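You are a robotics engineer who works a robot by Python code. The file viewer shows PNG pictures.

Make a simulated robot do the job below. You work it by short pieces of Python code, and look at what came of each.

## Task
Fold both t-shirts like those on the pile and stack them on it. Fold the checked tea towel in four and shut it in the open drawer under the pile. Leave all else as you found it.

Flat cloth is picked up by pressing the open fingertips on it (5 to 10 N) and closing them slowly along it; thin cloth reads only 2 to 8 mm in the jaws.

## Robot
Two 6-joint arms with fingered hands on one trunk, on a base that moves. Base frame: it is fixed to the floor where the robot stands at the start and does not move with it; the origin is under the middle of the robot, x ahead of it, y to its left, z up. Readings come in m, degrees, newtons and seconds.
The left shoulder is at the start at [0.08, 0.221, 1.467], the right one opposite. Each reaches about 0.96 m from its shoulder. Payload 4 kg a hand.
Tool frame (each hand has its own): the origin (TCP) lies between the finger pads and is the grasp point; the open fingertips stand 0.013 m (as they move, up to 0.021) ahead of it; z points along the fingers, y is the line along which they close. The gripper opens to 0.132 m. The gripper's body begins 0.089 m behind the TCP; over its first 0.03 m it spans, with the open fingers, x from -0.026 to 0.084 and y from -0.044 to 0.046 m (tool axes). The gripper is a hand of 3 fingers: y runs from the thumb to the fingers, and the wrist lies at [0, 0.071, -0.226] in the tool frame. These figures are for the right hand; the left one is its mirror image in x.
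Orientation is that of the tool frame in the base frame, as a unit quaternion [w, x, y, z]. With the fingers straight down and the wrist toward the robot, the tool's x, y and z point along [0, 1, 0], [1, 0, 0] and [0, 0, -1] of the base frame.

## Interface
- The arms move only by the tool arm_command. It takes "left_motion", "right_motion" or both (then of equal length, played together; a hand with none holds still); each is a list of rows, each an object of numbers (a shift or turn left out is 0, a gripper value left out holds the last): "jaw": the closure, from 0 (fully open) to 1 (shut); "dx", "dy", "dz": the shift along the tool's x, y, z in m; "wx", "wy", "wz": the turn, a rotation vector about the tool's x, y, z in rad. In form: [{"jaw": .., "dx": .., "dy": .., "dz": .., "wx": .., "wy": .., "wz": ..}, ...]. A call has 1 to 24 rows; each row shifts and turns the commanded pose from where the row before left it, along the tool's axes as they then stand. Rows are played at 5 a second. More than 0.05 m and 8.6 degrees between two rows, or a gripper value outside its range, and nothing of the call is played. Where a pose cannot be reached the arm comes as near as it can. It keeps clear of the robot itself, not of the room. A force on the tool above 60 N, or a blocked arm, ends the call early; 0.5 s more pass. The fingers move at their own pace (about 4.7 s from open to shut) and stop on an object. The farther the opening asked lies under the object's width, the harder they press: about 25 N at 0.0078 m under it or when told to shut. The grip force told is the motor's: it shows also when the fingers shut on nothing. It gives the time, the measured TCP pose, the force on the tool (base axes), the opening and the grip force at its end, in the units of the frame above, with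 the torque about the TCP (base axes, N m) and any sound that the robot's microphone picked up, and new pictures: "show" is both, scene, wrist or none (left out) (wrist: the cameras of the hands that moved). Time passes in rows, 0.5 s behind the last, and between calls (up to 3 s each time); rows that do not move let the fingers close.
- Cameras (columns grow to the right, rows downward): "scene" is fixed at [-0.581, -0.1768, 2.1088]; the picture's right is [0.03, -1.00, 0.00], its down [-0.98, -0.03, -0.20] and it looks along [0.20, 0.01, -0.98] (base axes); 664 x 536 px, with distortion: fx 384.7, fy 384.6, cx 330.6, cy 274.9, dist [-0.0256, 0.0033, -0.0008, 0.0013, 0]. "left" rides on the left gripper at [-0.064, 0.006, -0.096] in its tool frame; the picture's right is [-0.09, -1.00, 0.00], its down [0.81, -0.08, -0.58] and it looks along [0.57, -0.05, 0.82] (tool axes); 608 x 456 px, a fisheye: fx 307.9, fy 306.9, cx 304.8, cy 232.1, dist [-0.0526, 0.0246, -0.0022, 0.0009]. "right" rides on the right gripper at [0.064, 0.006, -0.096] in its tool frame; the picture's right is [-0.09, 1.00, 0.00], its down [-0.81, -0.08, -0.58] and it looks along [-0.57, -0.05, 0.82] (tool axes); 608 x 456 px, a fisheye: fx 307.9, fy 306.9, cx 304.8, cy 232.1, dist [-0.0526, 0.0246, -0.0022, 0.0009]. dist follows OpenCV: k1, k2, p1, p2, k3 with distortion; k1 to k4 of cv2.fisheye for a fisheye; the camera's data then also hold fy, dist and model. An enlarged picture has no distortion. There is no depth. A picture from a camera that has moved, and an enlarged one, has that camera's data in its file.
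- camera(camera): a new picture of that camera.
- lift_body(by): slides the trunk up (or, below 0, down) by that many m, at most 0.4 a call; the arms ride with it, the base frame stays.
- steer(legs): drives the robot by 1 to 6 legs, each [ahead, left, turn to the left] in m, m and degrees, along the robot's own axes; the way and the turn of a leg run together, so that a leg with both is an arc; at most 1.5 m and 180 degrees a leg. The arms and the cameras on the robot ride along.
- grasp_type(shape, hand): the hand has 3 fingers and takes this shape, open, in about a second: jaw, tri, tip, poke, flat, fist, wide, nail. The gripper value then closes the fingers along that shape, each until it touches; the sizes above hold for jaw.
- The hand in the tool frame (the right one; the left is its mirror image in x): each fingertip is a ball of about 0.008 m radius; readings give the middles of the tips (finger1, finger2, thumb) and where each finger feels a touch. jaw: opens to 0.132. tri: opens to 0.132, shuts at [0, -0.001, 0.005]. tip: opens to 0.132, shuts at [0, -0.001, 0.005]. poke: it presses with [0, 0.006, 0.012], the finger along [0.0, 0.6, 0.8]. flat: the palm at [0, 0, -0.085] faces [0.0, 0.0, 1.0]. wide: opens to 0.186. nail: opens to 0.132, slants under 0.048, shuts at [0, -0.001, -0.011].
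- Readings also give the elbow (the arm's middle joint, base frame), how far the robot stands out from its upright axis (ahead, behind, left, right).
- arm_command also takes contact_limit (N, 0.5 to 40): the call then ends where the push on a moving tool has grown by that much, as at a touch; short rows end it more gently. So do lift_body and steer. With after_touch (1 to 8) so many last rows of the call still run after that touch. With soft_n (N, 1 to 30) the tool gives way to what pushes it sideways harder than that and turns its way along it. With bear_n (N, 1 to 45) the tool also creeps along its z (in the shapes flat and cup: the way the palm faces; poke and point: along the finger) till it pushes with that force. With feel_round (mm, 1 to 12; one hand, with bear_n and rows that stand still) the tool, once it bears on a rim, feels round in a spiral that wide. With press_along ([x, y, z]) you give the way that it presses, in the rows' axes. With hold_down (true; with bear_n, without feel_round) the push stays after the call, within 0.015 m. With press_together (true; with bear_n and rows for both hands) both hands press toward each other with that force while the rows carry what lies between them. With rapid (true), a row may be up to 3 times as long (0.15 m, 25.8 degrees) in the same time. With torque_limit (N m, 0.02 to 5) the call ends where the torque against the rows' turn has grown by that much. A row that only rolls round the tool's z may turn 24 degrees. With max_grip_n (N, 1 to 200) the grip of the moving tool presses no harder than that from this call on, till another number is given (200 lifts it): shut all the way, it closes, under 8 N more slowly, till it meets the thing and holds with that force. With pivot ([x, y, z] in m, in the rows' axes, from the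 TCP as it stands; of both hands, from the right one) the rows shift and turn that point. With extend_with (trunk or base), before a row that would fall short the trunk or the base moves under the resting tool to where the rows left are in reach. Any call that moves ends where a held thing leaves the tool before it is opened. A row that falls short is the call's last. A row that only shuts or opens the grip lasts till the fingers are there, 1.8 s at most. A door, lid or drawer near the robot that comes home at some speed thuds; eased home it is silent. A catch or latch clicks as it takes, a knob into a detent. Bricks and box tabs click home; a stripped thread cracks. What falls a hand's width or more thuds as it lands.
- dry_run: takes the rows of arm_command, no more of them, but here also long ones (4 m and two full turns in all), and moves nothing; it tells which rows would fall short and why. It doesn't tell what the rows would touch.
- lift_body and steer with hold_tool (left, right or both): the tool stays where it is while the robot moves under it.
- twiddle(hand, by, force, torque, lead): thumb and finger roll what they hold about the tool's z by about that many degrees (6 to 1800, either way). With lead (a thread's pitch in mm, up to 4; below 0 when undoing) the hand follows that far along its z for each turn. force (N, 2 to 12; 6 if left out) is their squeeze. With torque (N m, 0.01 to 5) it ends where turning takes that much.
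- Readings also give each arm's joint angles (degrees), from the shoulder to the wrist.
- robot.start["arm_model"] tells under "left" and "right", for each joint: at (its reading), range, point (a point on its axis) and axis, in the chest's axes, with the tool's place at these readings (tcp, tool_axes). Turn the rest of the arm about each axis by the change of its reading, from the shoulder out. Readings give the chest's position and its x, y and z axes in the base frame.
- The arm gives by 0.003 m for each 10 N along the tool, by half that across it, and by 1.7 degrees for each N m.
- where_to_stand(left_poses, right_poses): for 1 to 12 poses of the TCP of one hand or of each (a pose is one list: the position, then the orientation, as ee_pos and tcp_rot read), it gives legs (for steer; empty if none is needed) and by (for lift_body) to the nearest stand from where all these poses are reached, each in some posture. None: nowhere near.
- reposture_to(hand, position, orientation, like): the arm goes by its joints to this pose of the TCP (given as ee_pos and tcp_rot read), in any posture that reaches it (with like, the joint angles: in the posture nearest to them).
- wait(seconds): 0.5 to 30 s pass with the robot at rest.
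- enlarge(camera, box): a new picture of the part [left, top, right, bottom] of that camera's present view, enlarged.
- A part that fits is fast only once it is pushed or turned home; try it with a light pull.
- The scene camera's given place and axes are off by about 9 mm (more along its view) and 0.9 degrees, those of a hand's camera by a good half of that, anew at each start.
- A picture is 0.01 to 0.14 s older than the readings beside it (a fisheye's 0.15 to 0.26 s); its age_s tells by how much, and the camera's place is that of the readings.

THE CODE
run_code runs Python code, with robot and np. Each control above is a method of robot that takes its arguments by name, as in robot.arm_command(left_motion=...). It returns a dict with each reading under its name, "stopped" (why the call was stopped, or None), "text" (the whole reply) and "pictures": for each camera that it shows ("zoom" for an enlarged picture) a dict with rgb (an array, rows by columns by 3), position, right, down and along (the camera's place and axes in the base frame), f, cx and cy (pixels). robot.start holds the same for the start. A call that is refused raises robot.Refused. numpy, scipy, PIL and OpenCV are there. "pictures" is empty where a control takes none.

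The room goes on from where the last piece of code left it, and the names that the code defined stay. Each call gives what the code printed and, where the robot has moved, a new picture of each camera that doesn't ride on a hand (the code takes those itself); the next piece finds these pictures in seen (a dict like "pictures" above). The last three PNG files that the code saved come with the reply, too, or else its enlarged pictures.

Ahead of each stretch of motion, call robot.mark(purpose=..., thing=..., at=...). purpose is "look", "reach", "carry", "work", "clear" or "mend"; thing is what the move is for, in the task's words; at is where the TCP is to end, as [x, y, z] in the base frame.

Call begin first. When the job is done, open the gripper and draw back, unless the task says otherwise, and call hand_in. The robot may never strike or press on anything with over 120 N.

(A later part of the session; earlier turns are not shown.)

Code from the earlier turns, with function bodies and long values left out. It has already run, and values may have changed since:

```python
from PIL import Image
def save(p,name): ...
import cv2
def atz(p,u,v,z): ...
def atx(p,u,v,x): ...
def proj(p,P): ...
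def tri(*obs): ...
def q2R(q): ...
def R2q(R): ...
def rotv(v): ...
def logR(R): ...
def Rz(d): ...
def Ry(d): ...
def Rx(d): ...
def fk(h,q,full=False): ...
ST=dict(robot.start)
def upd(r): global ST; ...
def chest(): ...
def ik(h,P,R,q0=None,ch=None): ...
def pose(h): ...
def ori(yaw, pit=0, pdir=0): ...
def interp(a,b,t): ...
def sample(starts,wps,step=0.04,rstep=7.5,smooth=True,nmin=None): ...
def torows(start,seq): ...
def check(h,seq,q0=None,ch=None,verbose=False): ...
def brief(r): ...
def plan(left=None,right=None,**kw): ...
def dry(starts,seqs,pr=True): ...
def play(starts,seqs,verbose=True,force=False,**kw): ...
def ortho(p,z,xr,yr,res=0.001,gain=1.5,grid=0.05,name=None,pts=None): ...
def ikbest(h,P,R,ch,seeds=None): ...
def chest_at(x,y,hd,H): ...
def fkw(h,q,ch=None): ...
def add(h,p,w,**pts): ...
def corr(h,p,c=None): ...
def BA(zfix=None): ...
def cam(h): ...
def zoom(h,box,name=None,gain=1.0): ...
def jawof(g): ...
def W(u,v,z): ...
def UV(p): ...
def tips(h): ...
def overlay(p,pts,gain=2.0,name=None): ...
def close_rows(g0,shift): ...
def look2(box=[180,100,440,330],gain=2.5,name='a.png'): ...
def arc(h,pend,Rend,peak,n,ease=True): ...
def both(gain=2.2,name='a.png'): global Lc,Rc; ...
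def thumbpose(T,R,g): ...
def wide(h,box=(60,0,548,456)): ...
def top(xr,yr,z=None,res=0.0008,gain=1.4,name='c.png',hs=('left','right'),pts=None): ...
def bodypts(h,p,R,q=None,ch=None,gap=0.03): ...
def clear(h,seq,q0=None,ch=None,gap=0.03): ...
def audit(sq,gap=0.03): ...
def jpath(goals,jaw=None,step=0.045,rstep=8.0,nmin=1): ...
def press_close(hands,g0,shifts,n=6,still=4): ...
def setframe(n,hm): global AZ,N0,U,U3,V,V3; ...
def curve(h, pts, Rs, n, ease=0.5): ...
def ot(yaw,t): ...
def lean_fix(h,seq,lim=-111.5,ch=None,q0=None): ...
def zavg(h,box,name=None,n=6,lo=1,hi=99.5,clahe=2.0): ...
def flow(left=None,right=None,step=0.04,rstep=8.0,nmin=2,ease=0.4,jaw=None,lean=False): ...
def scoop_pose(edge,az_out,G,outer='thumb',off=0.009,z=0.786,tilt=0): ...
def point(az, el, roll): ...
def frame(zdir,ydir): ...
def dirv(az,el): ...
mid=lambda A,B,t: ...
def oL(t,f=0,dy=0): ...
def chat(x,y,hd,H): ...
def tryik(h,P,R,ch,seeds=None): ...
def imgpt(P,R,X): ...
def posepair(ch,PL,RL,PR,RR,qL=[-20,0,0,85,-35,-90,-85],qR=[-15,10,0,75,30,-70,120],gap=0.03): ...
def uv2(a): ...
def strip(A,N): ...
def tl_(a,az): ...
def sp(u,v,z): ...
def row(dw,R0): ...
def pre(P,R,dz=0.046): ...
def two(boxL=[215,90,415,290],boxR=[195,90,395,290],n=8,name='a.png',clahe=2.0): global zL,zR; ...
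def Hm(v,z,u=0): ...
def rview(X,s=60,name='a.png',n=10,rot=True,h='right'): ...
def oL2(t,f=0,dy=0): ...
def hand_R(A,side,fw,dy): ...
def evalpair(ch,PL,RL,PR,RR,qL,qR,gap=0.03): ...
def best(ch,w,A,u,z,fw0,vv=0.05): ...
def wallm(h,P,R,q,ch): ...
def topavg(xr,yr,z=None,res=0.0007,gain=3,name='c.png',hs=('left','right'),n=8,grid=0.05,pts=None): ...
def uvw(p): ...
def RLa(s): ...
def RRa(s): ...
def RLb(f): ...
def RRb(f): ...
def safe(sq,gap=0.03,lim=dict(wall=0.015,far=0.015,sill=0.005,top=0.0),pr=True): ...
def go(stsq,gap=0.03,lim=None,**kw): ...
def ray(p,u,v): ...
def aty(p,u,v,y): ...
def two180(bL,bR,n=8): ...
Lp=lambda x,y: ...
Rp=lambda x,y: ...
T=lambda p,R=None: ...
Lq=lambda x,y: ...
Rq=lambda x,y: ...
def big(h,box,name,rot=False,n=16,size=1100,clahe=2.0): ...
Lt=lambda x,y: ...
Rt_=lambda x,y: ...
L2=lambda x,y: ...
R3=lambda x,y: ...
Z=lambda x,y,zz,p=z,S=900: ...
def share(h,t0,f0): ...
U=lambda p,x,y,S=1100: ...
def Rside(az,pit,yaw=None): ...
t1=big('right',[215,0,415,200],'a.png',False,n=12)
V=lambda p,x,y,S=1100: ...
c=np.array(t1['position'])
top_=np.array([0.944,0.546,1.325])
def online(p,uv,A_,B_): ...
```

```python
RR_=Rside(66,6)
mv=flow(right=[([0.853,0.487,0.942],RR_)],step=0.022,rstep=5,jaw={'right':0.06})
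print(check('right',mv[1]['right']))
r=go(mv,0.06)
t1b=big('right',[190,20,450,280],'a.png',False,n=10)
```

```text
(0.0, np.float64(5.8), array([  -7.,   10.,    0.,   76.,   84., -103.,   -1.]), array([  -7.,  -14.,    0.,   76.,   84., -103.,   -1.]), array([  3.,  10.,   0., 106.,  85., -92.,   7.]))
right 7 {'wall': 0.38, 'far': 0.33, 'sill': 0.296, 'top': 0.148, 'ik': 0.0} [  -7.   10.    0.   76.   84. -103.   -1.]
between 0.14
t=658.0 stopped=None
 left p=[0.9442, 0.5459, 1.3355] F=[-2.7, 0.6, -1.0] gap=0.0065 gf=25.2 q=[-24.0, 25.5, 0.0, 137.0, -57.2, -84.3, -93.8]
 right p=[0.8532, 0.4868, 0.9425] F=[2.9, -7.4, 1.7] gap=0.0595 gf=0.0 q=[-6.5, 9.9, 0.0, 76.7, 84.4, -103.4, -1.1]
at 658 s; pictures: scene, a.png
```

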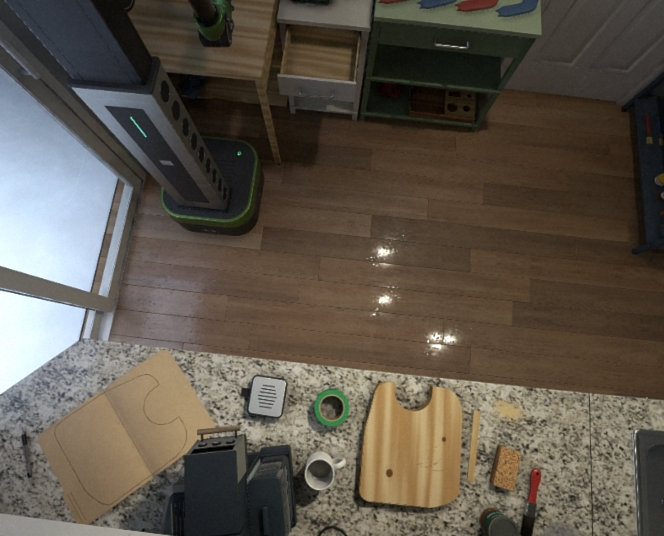

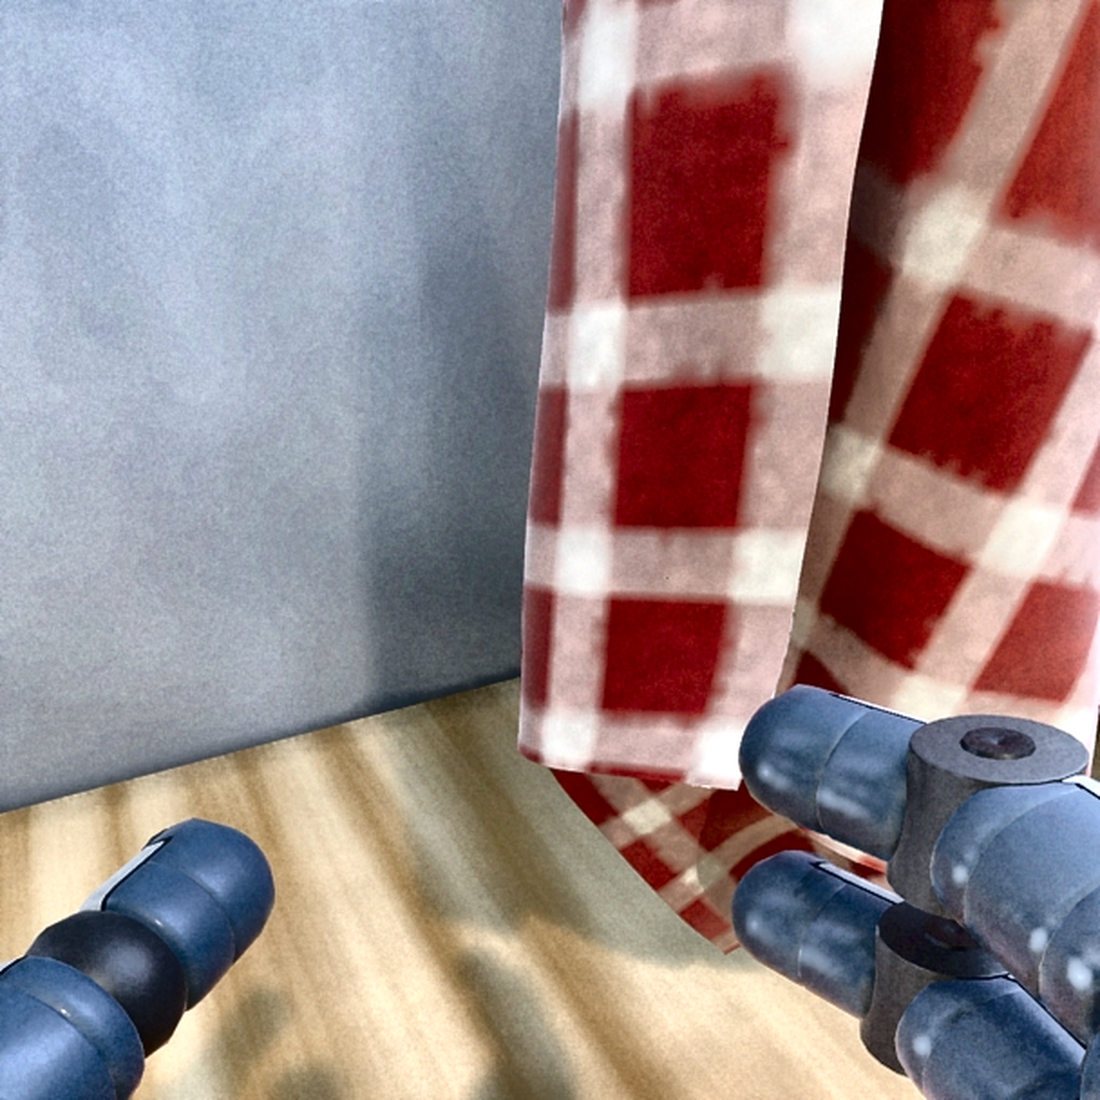

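```python
uh=np.array([0.669,-0.743,0]);wh=np.array([0.743,0.669,0])
res={}
for n_,a_,b_ in [('e2',(490,637),(770,565)),('e3',(478,467),(805,333)),('x1',(362,802),(570,738)),('x2',(352,652),(583,560)),('x3',(333,485),(597,345)),('x4',(307,280),(607,55)),('L2a',(650,598),(1018,545)),('L2b',(548,392),(940,238)),('L2c',(522,560),(852,460)),('L2d',(612,740),(925,697)),('tip',(505,1025),(727,953)),('fold',(316,822),(520,752))]:
    X,e=tri(V(t1,*a_),V(t1b,*b_));res[n_]=X;print(n_,X.round(3),e,'u,w',round(float((X-[0.911,0.516,0])@uh),3),round(float((X-[0.911,0.516,0])@wh),3))
print(tips('right'))
```

```text
e2 [0.936 0.539 0.949] [0.0001, 0.0001] u,w -0.0 0.034
e3 [0.941 0.543 0.984] [0.0004, 0.0004] u,w 0.0 0.04
x1 [0.903 0.558 0.915] [0.0011, 0.0011] u,w -0.036 0.022
x2 [0.907 0.558 0.951] [0.0004, 0.0004] u,w -0.034 0.025
x3 [0.913 0.562 0.985] [0.0, 0.0] u,w -0.033 0.032
x4 [0.914 0.561 1.021] [0.0003, 0.0003] u,w -0.031 0.032
L2a [0.97  0.515 0.951] [0.0001, 0.0001] u,w 0.04 0.043
L2b [0.96  0.537 0.995] [0.0002, 0.0002] u,w 0.017 0.051
L2c [0.962 0.55  0.959] [0.0005, 0.0005] u,w 0.009 0.061
L2d [0.986 0.541 0.906] [0.0003, 0.0003] u,w 0.032 0.073
tip [0.975 0.584 0.796] [0.0004, 0.0004] u,w -0.008 0.093
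fold [0.895 0.568 0.91 ] [0.0019, 0.0019] u,w -0.049 0.023
[[0.8907 0.4774 0.9541]
 [0.89   0.476  0.93  ]
 [0.8195 0.5055 0.9422]]
at 658 s; pictures: none, as the robot has not moved
```

```python
RR_=Rside(67,5);ff=np.array([0,0.038,0.005])
Tf=lambda p,R=None:(np.array(p)-(RR_ if R is None else R)@ff,RR_ if R is None else R)
mv=flow(right=[Tf([0.935,0.497,0.937]),Tf([0.949,0.525,0.935]),Tf([0.948,0.550,0.934])],step=0.014,rstep=5)
print(check('right',mv[1]['right']))
r=go(mv,0.06);print(tips('right'))
t1c=big('right',[190,60,450,320],'a.png',False,n=8,size=1000)
```

```text
(0.0, np.float64(3.2), array([-14.,  23.,   0.,  55.,  85., -96.,  -9.]), array([ -14.,   12.,    0.,   55.,   84., -104.,   -9.]), array([ -7.,  23.,   0.,  74.,  85., -96.,  -2.]))
right 10 {'wall': 0.303, 'far': 0.274, 'sill': 0.236, 'top': 0.138, 'ik': 0.0} [-14.  23.   0.  55.  85. -96.  -9.]
between 0.167
t=660.6 stopped=None
 left p=[0.9438, 0.546, 1.3356] F=[-2.5, 0.5, -1.2] gap=0.0065 gf=24.8 q=[-24.1, 25.5, 0.0, 137.0, -57.2, -84.3, -93.8]
 right p=[0.9111, 0.5602, 0.9346] F=[3.1, -7.9, 1.3] gap=0.0595 gf=0.0 q=[-14.4, 22.7, 0.0, 56.7, 84.8, -95.4, -7.6]
[[0.9487 0.551  0.9461]
 [0.948  0.5498 0.922 ]
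 [0.8772 0.5786 0.9345]]
at 661 s; pictures: scene, a.png
```

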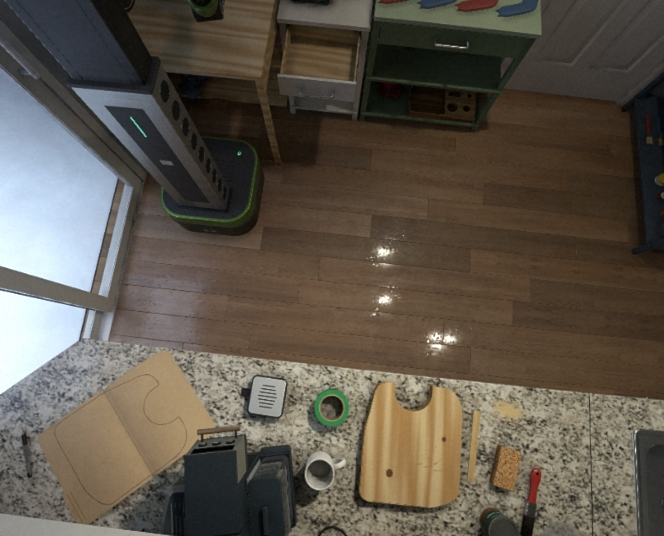

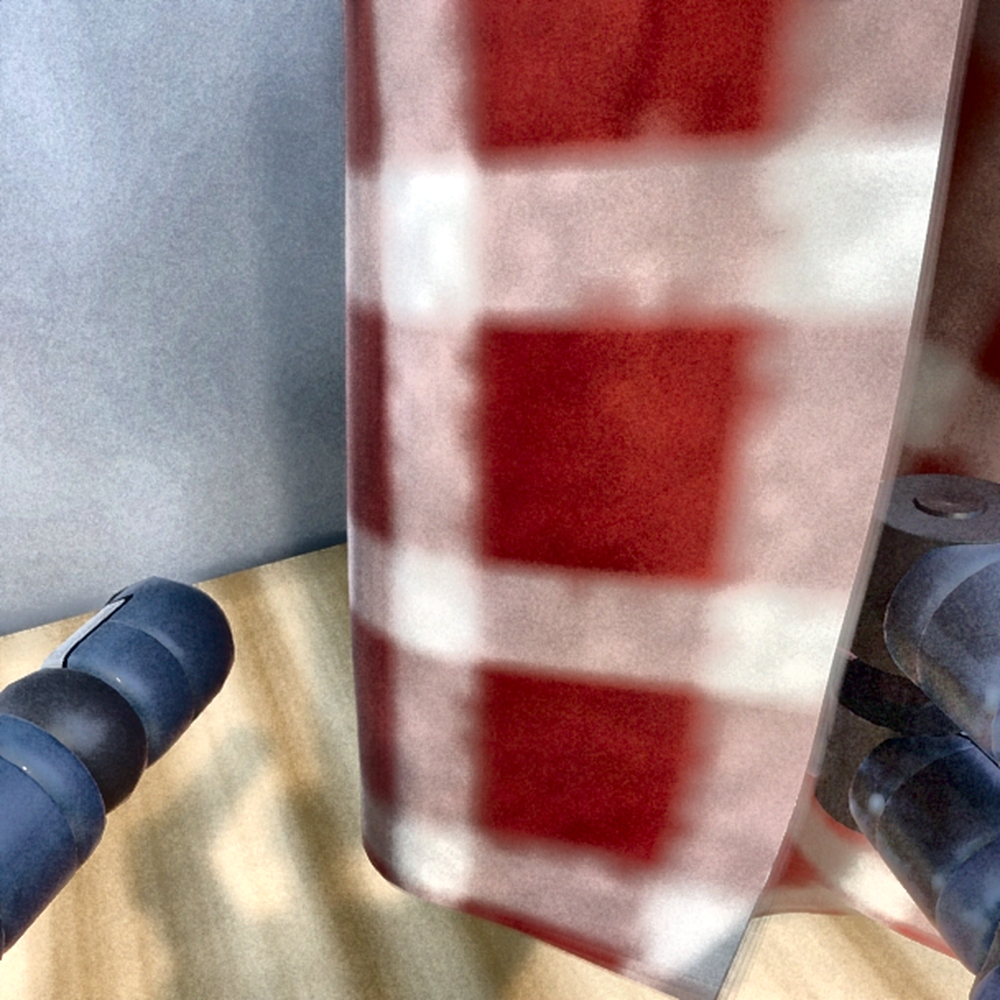

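```python
mv=flow(left=[([0.944,0.546,1.3355],tl_(75,-10)@ori(-147))],right=[Tf([0.940,0.552,0.932])],step=0.01,rstep=5)
r=go(mv,0.06);print(tips('right'))
t1d=big('right',[190,60,450,320],'a.png',False,n=8,size=1000)
```

```text
left 9 {'wall': 0.224, 'far': 0.279, 'sill': 0.535, 'top': 0.207, 'ik': 0.0} [ -21.   18.    0.  139.  -49.  -59. -119.]
right 9 {'wall': 0.301, 'far': 0.278, 'sill': 0.241, 'top': 0.136, 'ik': 0.0} [-15.  22.   0.  57.  85. -95.  -8.]
between 0.169
t=663.9 stopped=None
 left p=[0.9437, 0.546, 1.3356] F=[-2.5, 0.4, -0.8] gap=0.0065 gf=24.9 q=[-21.1, 18.4, 0.0, 139.2, -49.0, -59.4, -119.4]
 right p=[0.9032, 0.562, 0.9323] F=[3.6, -7.1, 1.9] gap=0.0595 gf=0.1 q=[-14.7, 21.9, 0.0, 57.3, 85.1, -95.7, -8.5]
[[0.9407 0.553  0.944 ]
 [0.9403 0.5521 0.92  ]
 [0.8692 0.5801 0.932 ]]
at 665 s; pictures: scene, a.png
```

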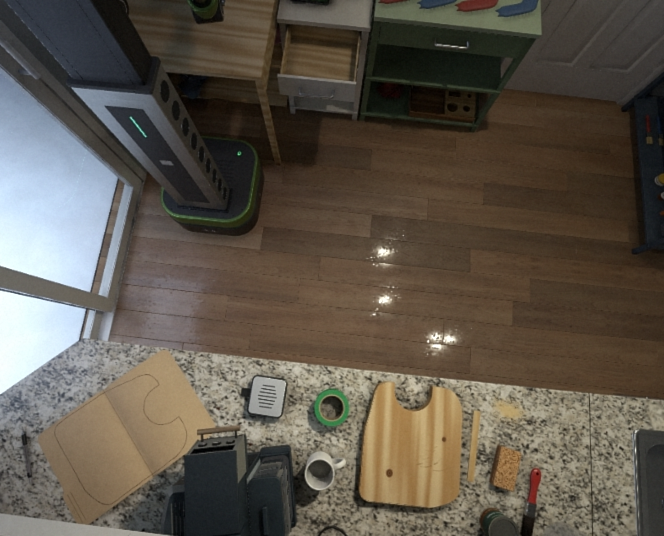

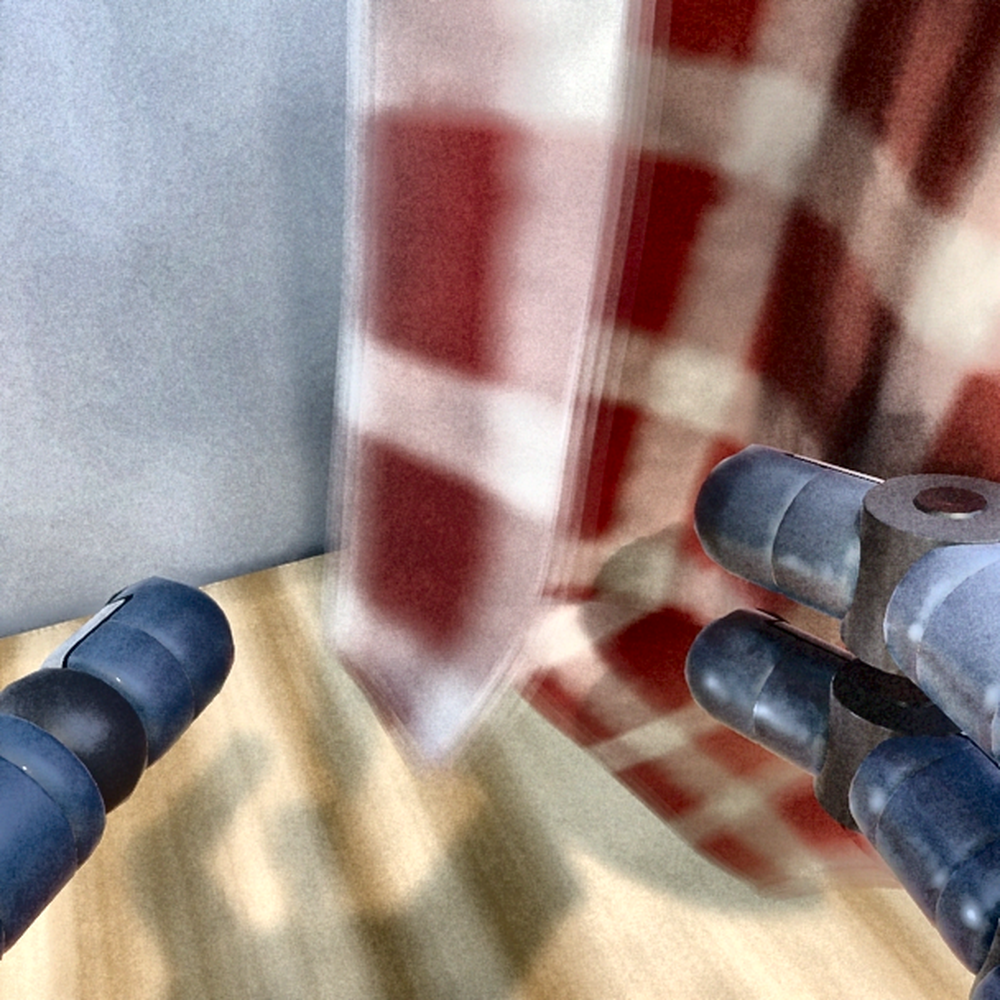

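```python
t1d=big('right',[190,60,450,320],'a.png',False,n=3,size=1000)
P0,R0=pose('right')
for d in ([0,0,0],[0,0,-0.02],[0,0,0.02],[-0.025,0,0],[-0.025,0,-0.02],[-0.025,0,0.02]):
    print(d,(proj(t1d,[P0+R0@np.array(d)])[0]*1000/608).round())
```

```text
[0, 0, 0] [447. 648.]
[0, 0, -0.02] [450. 746.]
[0, 0, 0.02] [444. 573.]
[-0.025, 0, 0] [461. 793.]
[-0.025, 0, -0.02] [466. 899.]
[-0.025, 0, 0.02] [458. 709.]
at 665 s; pictures: a.png
```

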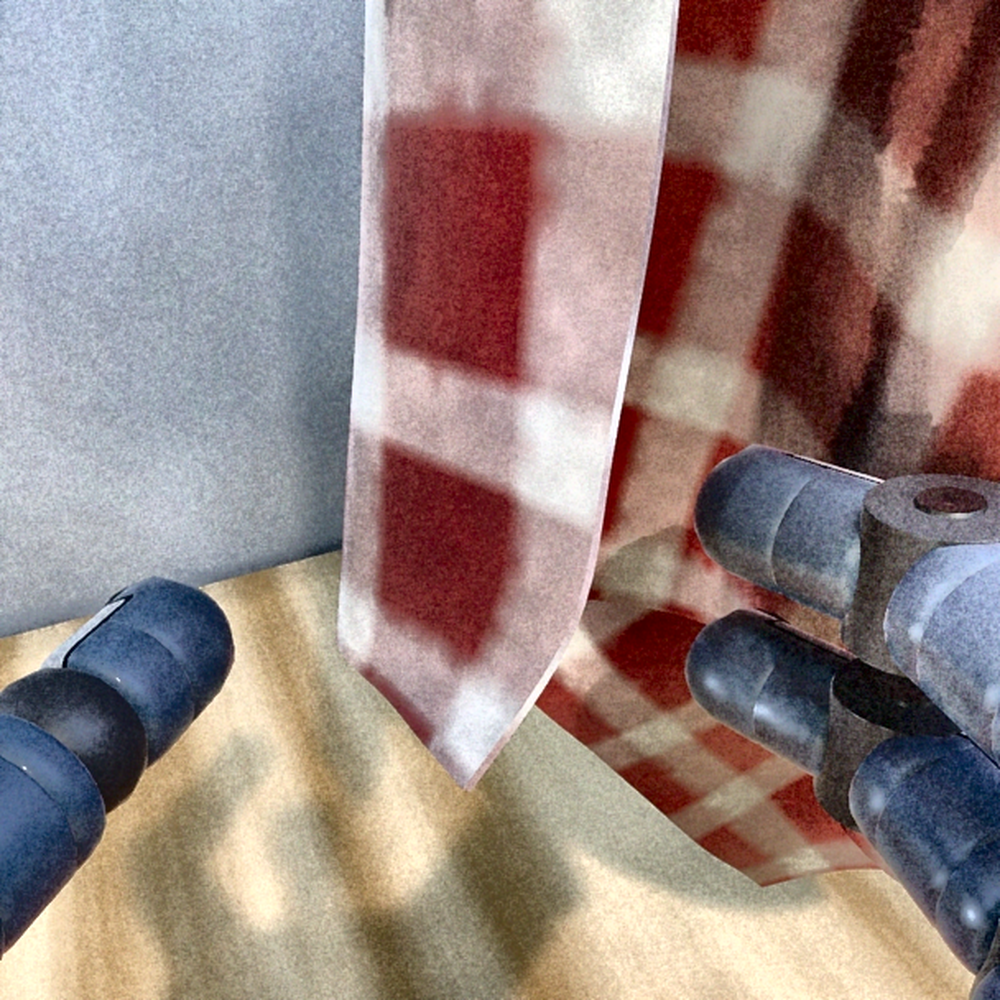

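```python
for n_,uv,zz in [('corner',(470,792),0.908),('edge s1',(606,470),0.950),('e2',(560,462),0.949),('x2',(365,385),0.951),('x1',(355,625),0.915),('L2c',(690,378),0.959)]:
    X=atz(*V(t1d,*uv,1000),zz);print(n_,X.round(3),(R0.T@(X-P0)).round(3))
```

```text
corner [0.903 0.559 0.908] [-0.024  0.001 -0.001]
edge s1 [0.927 0.563 0.95 ] [0.018 0.022 0.009]
e2 [0.924 0.57  0.949] [0.018 0.016 0.014]
x2 [0.91  0.604 0.951] [ 0.022 -0.01   0.04 ]
x1 [0.9   0.596 0.915] [-0.015 -0.016  0.032]
L2c [0.938 0.563 0.959] [0.028 0.032 0.013]
at 665 s; pictures: none, as the robot has not moved
```

```python
j=lambda g:float(jawof(g))
rows=[dict(jaw=j(0.036),dy=0.002,dz=0.003),dict(dy=0.002,dz=0.003),dict(dy=0.002,dz=0.003),dict(dz=0.003),dict(jaw=j(0.03),dz=0.003),dict(jaw=j(0.024),dz=0.003,dy=-0.001),dict(jaw=j(0.018),dz=0.003,dy=-0.001),dict(jaw=j(0.013),dz=0.002,dy=-0.001),dict(jaw=1.0),{},{}]
r=upd(robot.arm_command(right_motion=rows));brief(r);print(r['right_fingertips'])
t1e=big('right',[190,90,430,330],'a.png',False,n=4,size=900)
```

```text
t=668.1 stopped=None
 left p=[0.9428, 0.5451, 1.3357] F=[-2.7, 0.2, -1.1] gap=0.0065 gf=25.0 q=[-21.4, 18.4, 0.0, 139.3, -49.1, -59.5, -119.9]
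 right p=[0.9154, 0.5826, 0.9306] F=[3.6, -7.5, 2.5] gap=0.0059 gf=25.2 q=[-16.7, 25.5, 0.0, 51.4, 85.4, -93.6, -10.7]
[[0.0119, 0.0061, 0.0033], [-0.0112, 0.005, 0.0024], [0.0002, -0.0029, -0.0013]]
at 669 s; pictures: scene, a.png
```

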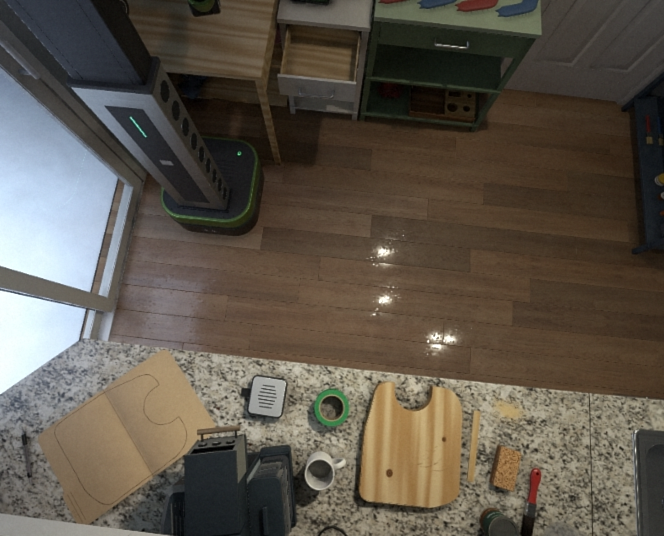

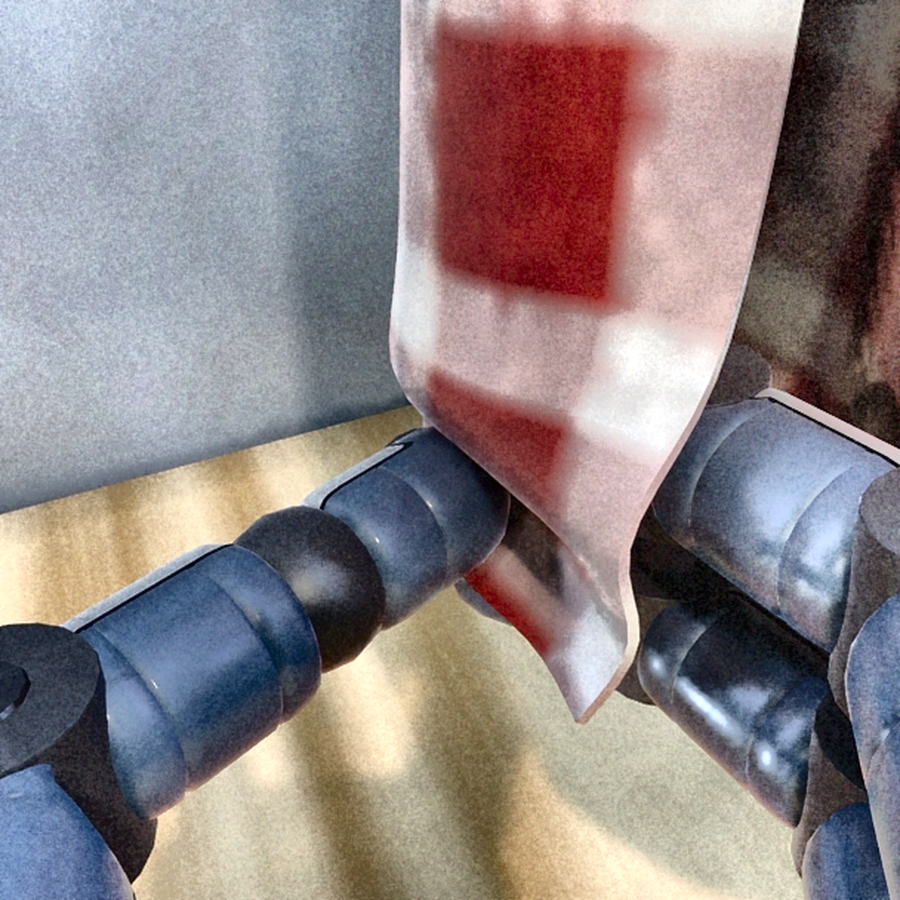

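```python
ex=np.r_[np.array(uv2(-4))[:2],0];ey=np.r_[np.array(uv2(86))[:2],0];O=np.array([0.895,0.475,0])
Tw=lambda u,v,z:O+ex*u+ey*v+np.array([0,0,z])
Rl=lambda ln,yaw=0:tl_(ln,-4)@ori(-4+yaw)
pl,_=pose('left');pr,_=pose('right')
wl=[([0.975,0.585,1.315],tl_(78,-8)@ori(-105)),([1.02,0.645,1.255],tl_(80,-6)@ori(-55)),(Tw(0.155,0.20,1.18),Rl(75,-10))]
wr=[([0.945,0.47,0.955],tl_(82,50)@ori(-22)),([0.985,0.345,1.04],tl_(78,25)@ori(-14)),(Tw(0.155,-0.195,1.18),Rl(75,0))]
mv=flow(left=wl,right=wr,step=0.026,rstep=6,lean=True)
D=[np.linalg.norm(a_[0]-b_[0]) for a_,b_ in zip(mv[1]['left'],mv[1]['right'])];print(np.round(D,3))
print(check('left',mv[1]['left']));print(check('right',mv[1]['right']));print(safe(mv[1]))
```

```text
lean [0. 0. 0. 0. 0. 0. 0. 0. 0. 0. 0. 0. 0. 0. 0. 0. 0. 0. 0. 0. 0. 0. 0. 0. 0. 0. 0.]
lean [0. 0. 0. 0. 0. 0. 0. 0. 0. 0. 0. 0. 0. 0. 0. 0. 0. 0. 0. 0. 0. 0. 0. 0. 0. 0. 0.]
[0.405 0.401 0.397 0.393 0.389 0.386 0.382 0.38  0.377 0.375 0.373 0.371 0.37  0.371 0.371 0.372 0.372 0.373 0.374 0.375 0.378 0.38  0.383 0.386
 0.389 0.392 0.395]
(0.0, np.float64(4.7), array([   3.,   26.,    0.,  114.,   -5., -104.,  -11.]), array([ -21.,   19.,    0.,  114.,  -55., -105., -116.]), array([  3.,  26.,   0., 138.,  -5., -61., -11.]))
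(0.0, np.float64(5.0), array([ -10.,   27.,    0.,  113.,   -6., -105.,    7.]), array([ -16.,   10.,    0.,   54.,   -6., -105.,  -10.]), array([ -2.,  27.,   0., 114.,  84., -86.,   9.]))
left 27 {'wall': 0.159, 'far': 0.168, 'sill': 0.512, 'top': 0.209, 'ik': 0.0} [   3.   26.    0.  114.   -5. -104.  -11.]
right 27 {'wall': 0.291, 'far': 0.168, 'sill': 0.145, 'top': 0.137, 'ik': 0.0} [ -10.   27.    0.  113.   -6. -105.    7.]
between 0.187
True
at 669 s; pictures: none, as the robot has not moved
```

```python
robot.mark(purpose='work',thing='tea towel',at=[float(x) for x in Tw(0.155,-0.195,1.18)])
r=go(mv,0.01);print(r['left_fingertips'],r['right_fingertips'])
both(1.8,'a.png')
```

```text
left 27 {'wall': 0.159, 'far': 0.168, 'sill': 0.512, 'top': 0.209, 'ik': 0.0} [   3.   26.    0.  114.   -5. -104.  -11.]
right 27 {'wall': 0.291, 'far': 0.168, 'sill': 0.145, 'top': 0.137, 'ik': 0.0} [ -10.   27.    0.  113.   -6. -105.    7.]
between 0.187
t=675.4 stopped=None
 left p=[1.064, 0.6634, 1.1792] F=[-2.6, 0.7, -0.3] gap=0.0062 gf=25.4 q=[3.0, 26.0, 0.0, 114.4, -4.5, -104.5, -11.3]
 right p=[1.0349, 0.2697, 1.1801] F=[-0.1, -6.9, -2.1] gap=0.004 gf=25.0 q=[-10.4, 26.7, 0.0, 113.4, -6.3, -105.3, 7.0]
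[[-0.0116, 0.0094, 0.004], [0.0128, 0.0021, 0.0006], [0.0004, -0.0021, -0.0004]] [[0.0119, 0.0044, 0.0022], [-0.0115, 0.0041, 0.0033], [0.0002, -0.0029, -0.0013]]
at 676 s; pictures: scene, a.png
```

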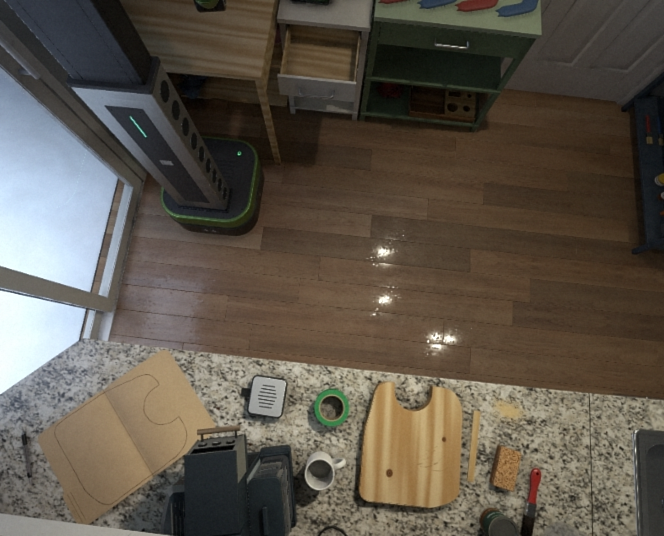

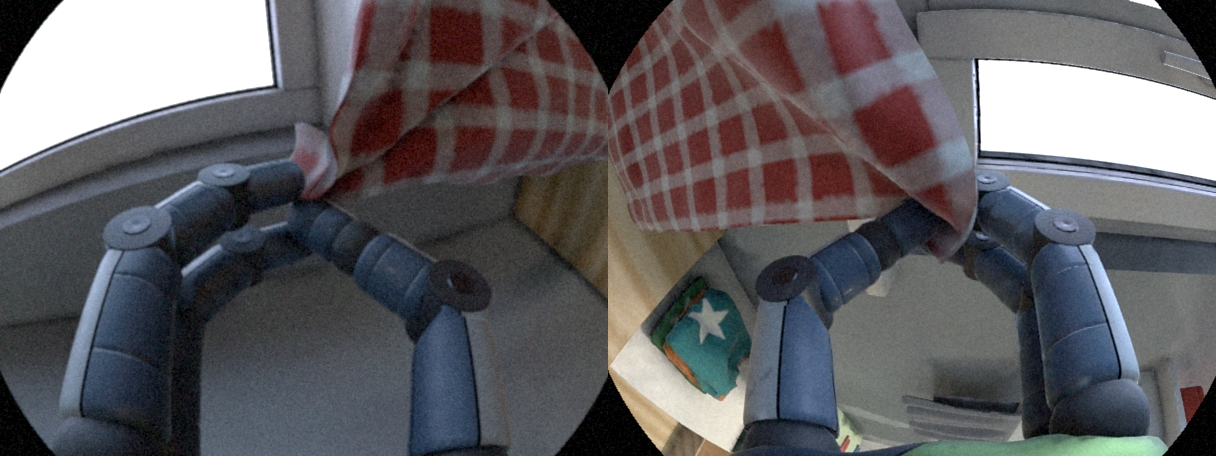

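```python
pl,Rl0=pose('left');pr,Rr0=pose('right')
ims=[]
for h in ('left','right'):
    ps=[cam(h) for i in range(8)];a_=np.mean([np.asarray(q['rgb']).astype(float) for q in ps],0)
    im=np.ascontiguousarray((np.clip(a_/255*2.2,0,1)**0.8*255).astype('uint8'));im=cv2.resize(im,None,fx=1.6,fy=1.6,interpolation=cv2.INTER_CUBIC)
    for t in np.linspace(0,1,21):
        u_=proj(ps[0],[pl+(pr-pl)*t])[0]*1.6;cv2.circle(im,(int(u_[0]),int(u_[1])),3,(0,255,0),-1)
    p_=pl if h=='left' else pr
    for t in np.arange(0,0.42,0.05):
        u_=proj(ps[0],[p_-[0,0,t]])[0]*1.6;cv2.circle(im,(int(u_[0]),int(u_[1])),3,(0,255,255),-1)
    ims.append(im)
Image.fromarray(np.vstack(ims)).save('a.png')
```

```text
at 677 s; pictures: a.png
```

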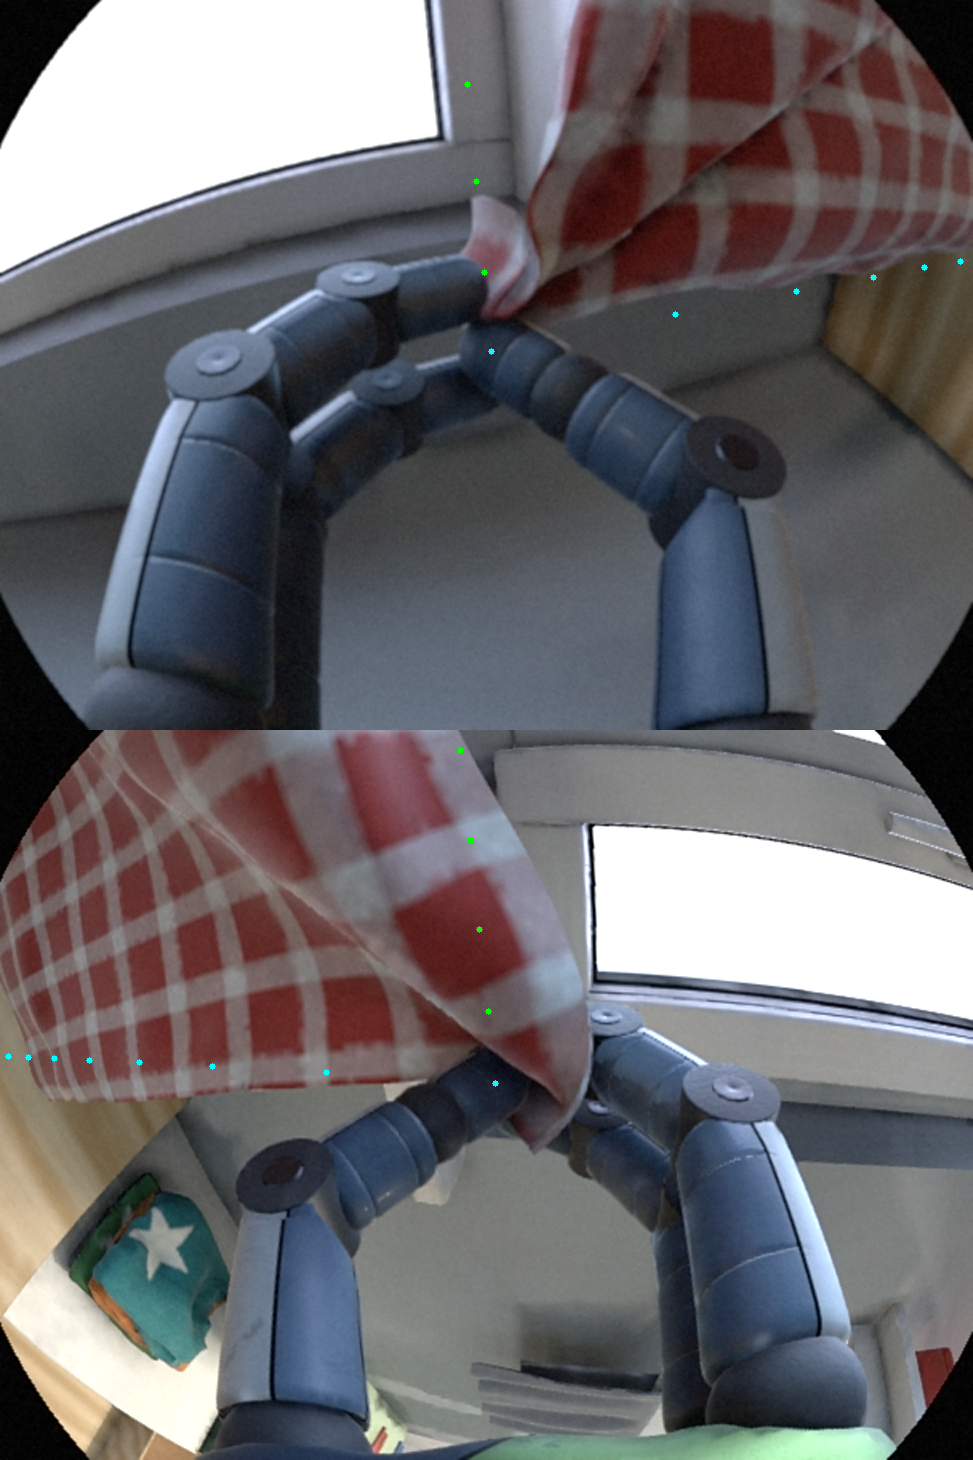

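```python
f0l=np.array(ST['left_force']);f0r=np.array(ST['right_force'])
r=upd(robot.arm_command(left_motion=[row(ey*0.002,Rl0)]*7,right_motion=[row(-ey*0.002,Rr0)]*7,contact_limit=3));brief(r)
print(np.linalg.norm(pose('left')[0]-pose('right')[0]),np.array(r['left_force'])-f0l,np.array(r['right_force'])-f0r)
def curtain_view():
    pl,_=pose('left');pr,_=pose('right');ims=[]
    for h in ('left','right'):
        ps=[cam(h) for i in range(8)];a_=np.mean([np.asarray(q['rgb']).astype(float) for q in ps],0)
        im=np.ascontiguousarray((np.clip(a_/255*2.4,0,1)**0.8*255).astype('uint8'))[:300];im=cv2.resize(im,None,fx=1.9,fy=1.9,interpolation=cv2.INTER_CUBIC)
        for t in np.linspace(0,1,21):
            u_=proj(ps[0],[pl+(pr-pl)*t])[0]*1.9;cv2.circle(im,(int(u_[0]),int(u_[1])),3,(0,255,0),-1)
        ims.append(im)
    Image.fromarray(np.vstack(ims)).save('a.png')
curtain_view()
```

```text
t=678.9 stopped=None
 left p=[1.0652, 0.6774, 1.1796] F=[-2.8, -0.2, -0.9] gap=0.0062 gf=24.6 q=[4.7, 26.1, 0.0, 114.2, -3.5, -104.4, -12.5]
 right p=[1.034, 0.2554, 1.1799] F=[0.1, -6.9, -1.4] gap=0.004 gf=25.2 q=[-8.7, 26.5, 0.0, 113.8, -5.4, -105.5, 6.0]
0.42315189944037823 [-0.2 -0.9 -0.6] [0.2 0.  0.7]
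at 680 s; pictures: scene, a.png
```

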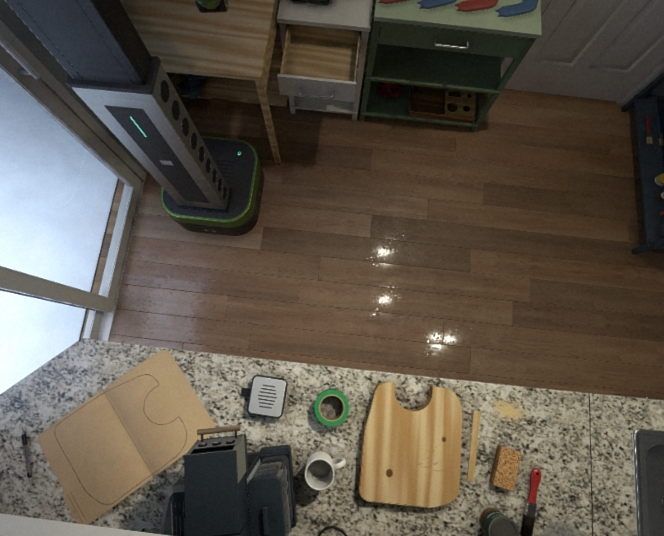

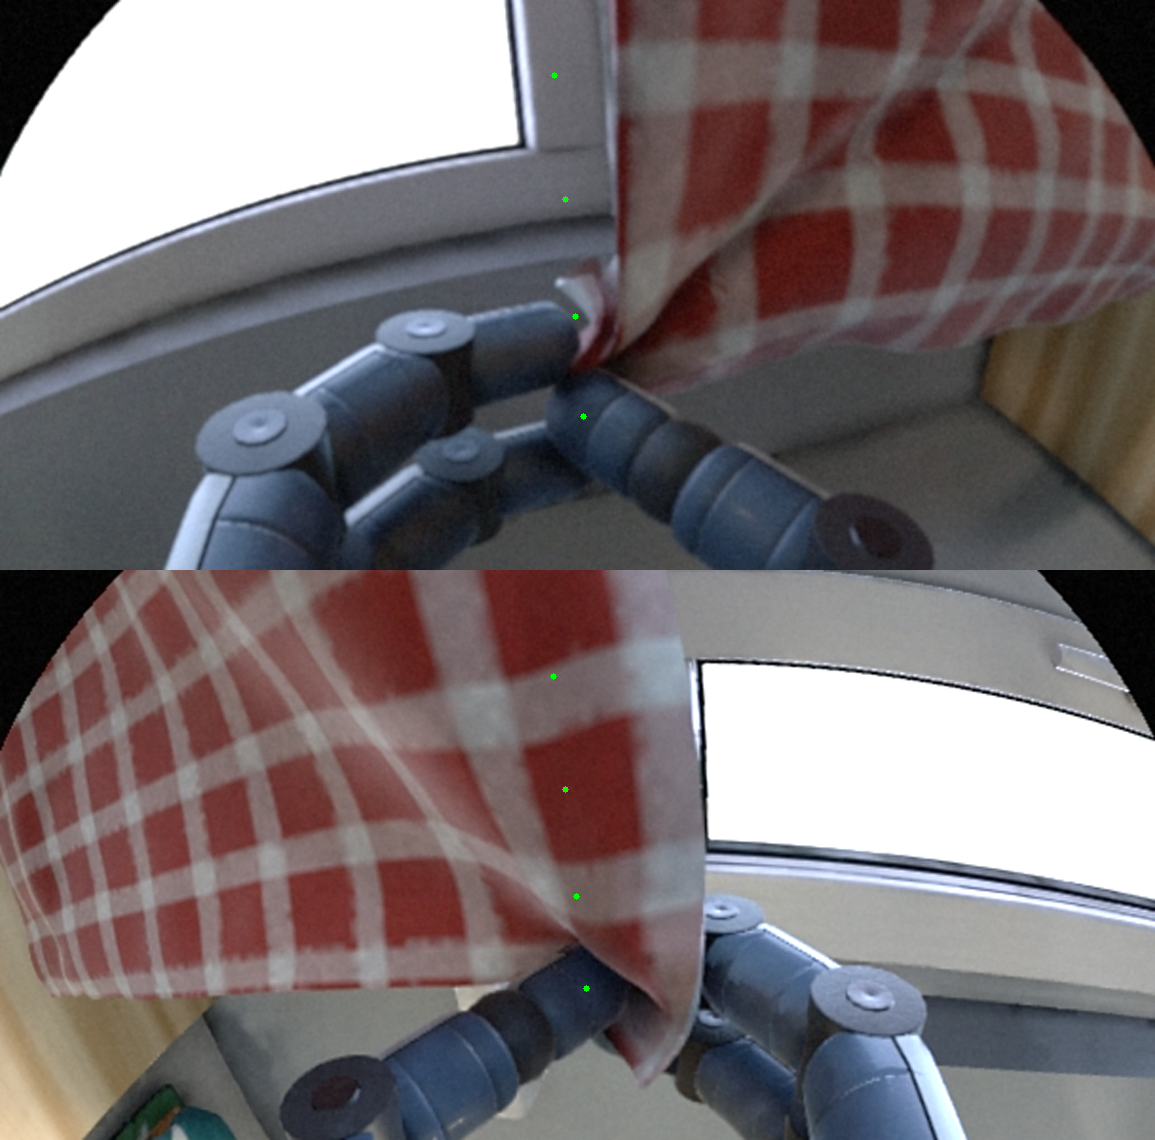

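```python
pl,_=pose('left');pr,_=pose('right');vl=float((pl-O)@ey);vr=float((pr-O)@ey);print(vl,vr)
path=[(0.175,1.145,70),(0.165,1.108,66),(0.115,1.062,60),(0.0,0.968,48),(-0.11,0.885,38),(-0.195,0.835,33)]
mv=flow(left=[(Tw(u,vl,z_),Rl(ln,-10)) for u,z_,ln in path],right=[(Tw(u,vr,z_),Rl(ln,0)) for u,z_,ln in path],step=0.022,rstep=5,ease=0.3,lean=True)
D=[np.linalg.norm(a_[0]-b_[0]) for a_,b_ in zip(mv[1]['left'],mv[1]['right'])];print(np.round([min(D),max(D)],3))
print(check('left',mv[1]['left']));print(check('right',mv[1]['right']))
robot.mark(purpose='work',thing='tea towel',at=[float(x) for x in Tw(-0.195,vr,0.835)])
r=go(mv,0.01)
both(2.0,'a.png')
```

```text
0.21377951560383854 -0.20936891558662396
lean [0. 0. 0. 0. 0. 0. 0. 0. 0. 0. 0. 2. 2. 2. 2. 2. 2. 2. 2. 2. 2. 2. 2. 0. 0. 0. 0. 0.]
lean [0. 0. 0. 0. 0. 0. 0. 0. 0. 0. 2. 2. 2. 4. 4. 4. 4. 4. 4. 4. 4. 4. 2. 2. 2. 0. 0. 0.]
[0.423 0.423]
(0.0, np.float64(3.4), array([   9.,  -22.,    0.,  125.,   -8., -108.,  -19.]), array([   4.,  -22.,    0.,  105.,   -8., -111.,  -19.]), array([   9.,   28.,    0.,  125.,   -4., -104.,  -12.]))
(0.0, np.float64(3.4), array([ -16.,  -21.,    0.,  124.,    2., -109.,   17.]), array([ -16.,  -21.,    0.,  105.,   -5., -111.,    6.]), array([  -8.,   29.,    0.,  124.,    2., -105.,   17.]))
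left 28 {'wall': 0.149, 'far': 0.149, 'sill': 0.116, 'top': 0.071, 'ik': 0.0} [   9.  -22.    0.  125.   -8. -108.  -19.]
right 28 {'wall': 0.533, 'far': 0.148, 'sill': 0.114, 'top': 0.071, 'ik': 0.0} [ -16.  -21.    0.  124.    2. -109.   17.]
between 0.252
t=687.8 stopped=None
 left p=[0.7173, 0.7021, 0.8337] F=[-2.0, -0.9, -0.4] gap=0.0062 gf=24.9 q=[8.5, -22.1, 0.0, 124.2, -8.0, -107.0, -18.7]
 right p=[0.6854, 0.2777, 0.8348] F=[-1.2, -2.4, -1.2] gap=0.0028 gf=24.9 q=[-15.6, -21.2, 0.0, 123.9, 1.8, -109.1, 16.0]
at 688 s; pictures: scene, a.png
```

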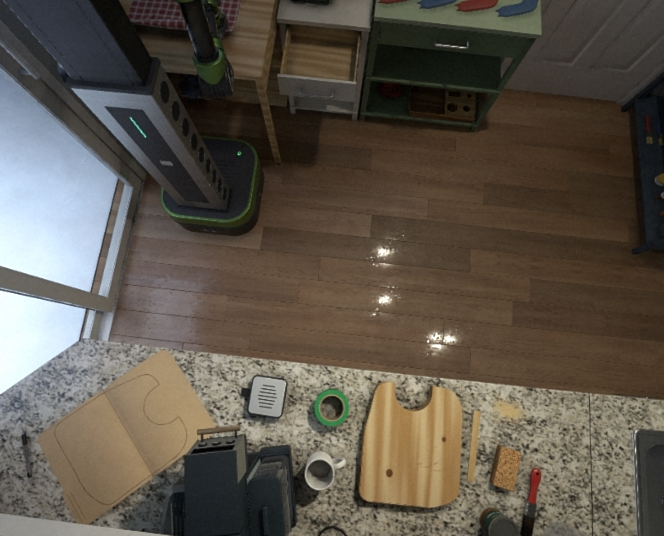

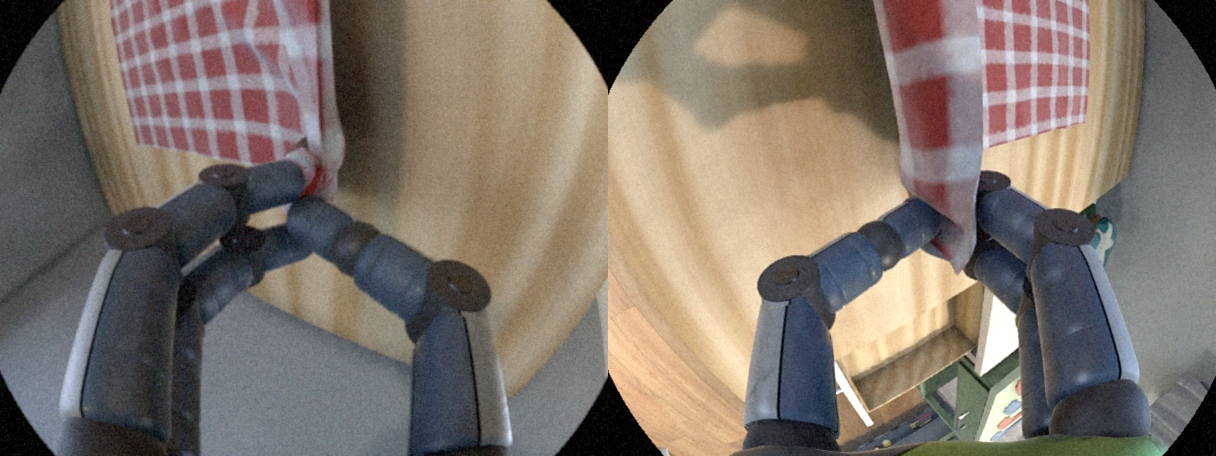

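```python
two([80,0,340,260],[290,0,550,260],n=8,clahe=2.0)
topavg((0.62,1.12),(0.18,0.80),z=0.763,res=0.001,gain=2.0,n=6,name='c.png')
```

```text
at 688 s; pictures: a.png, c.png
```

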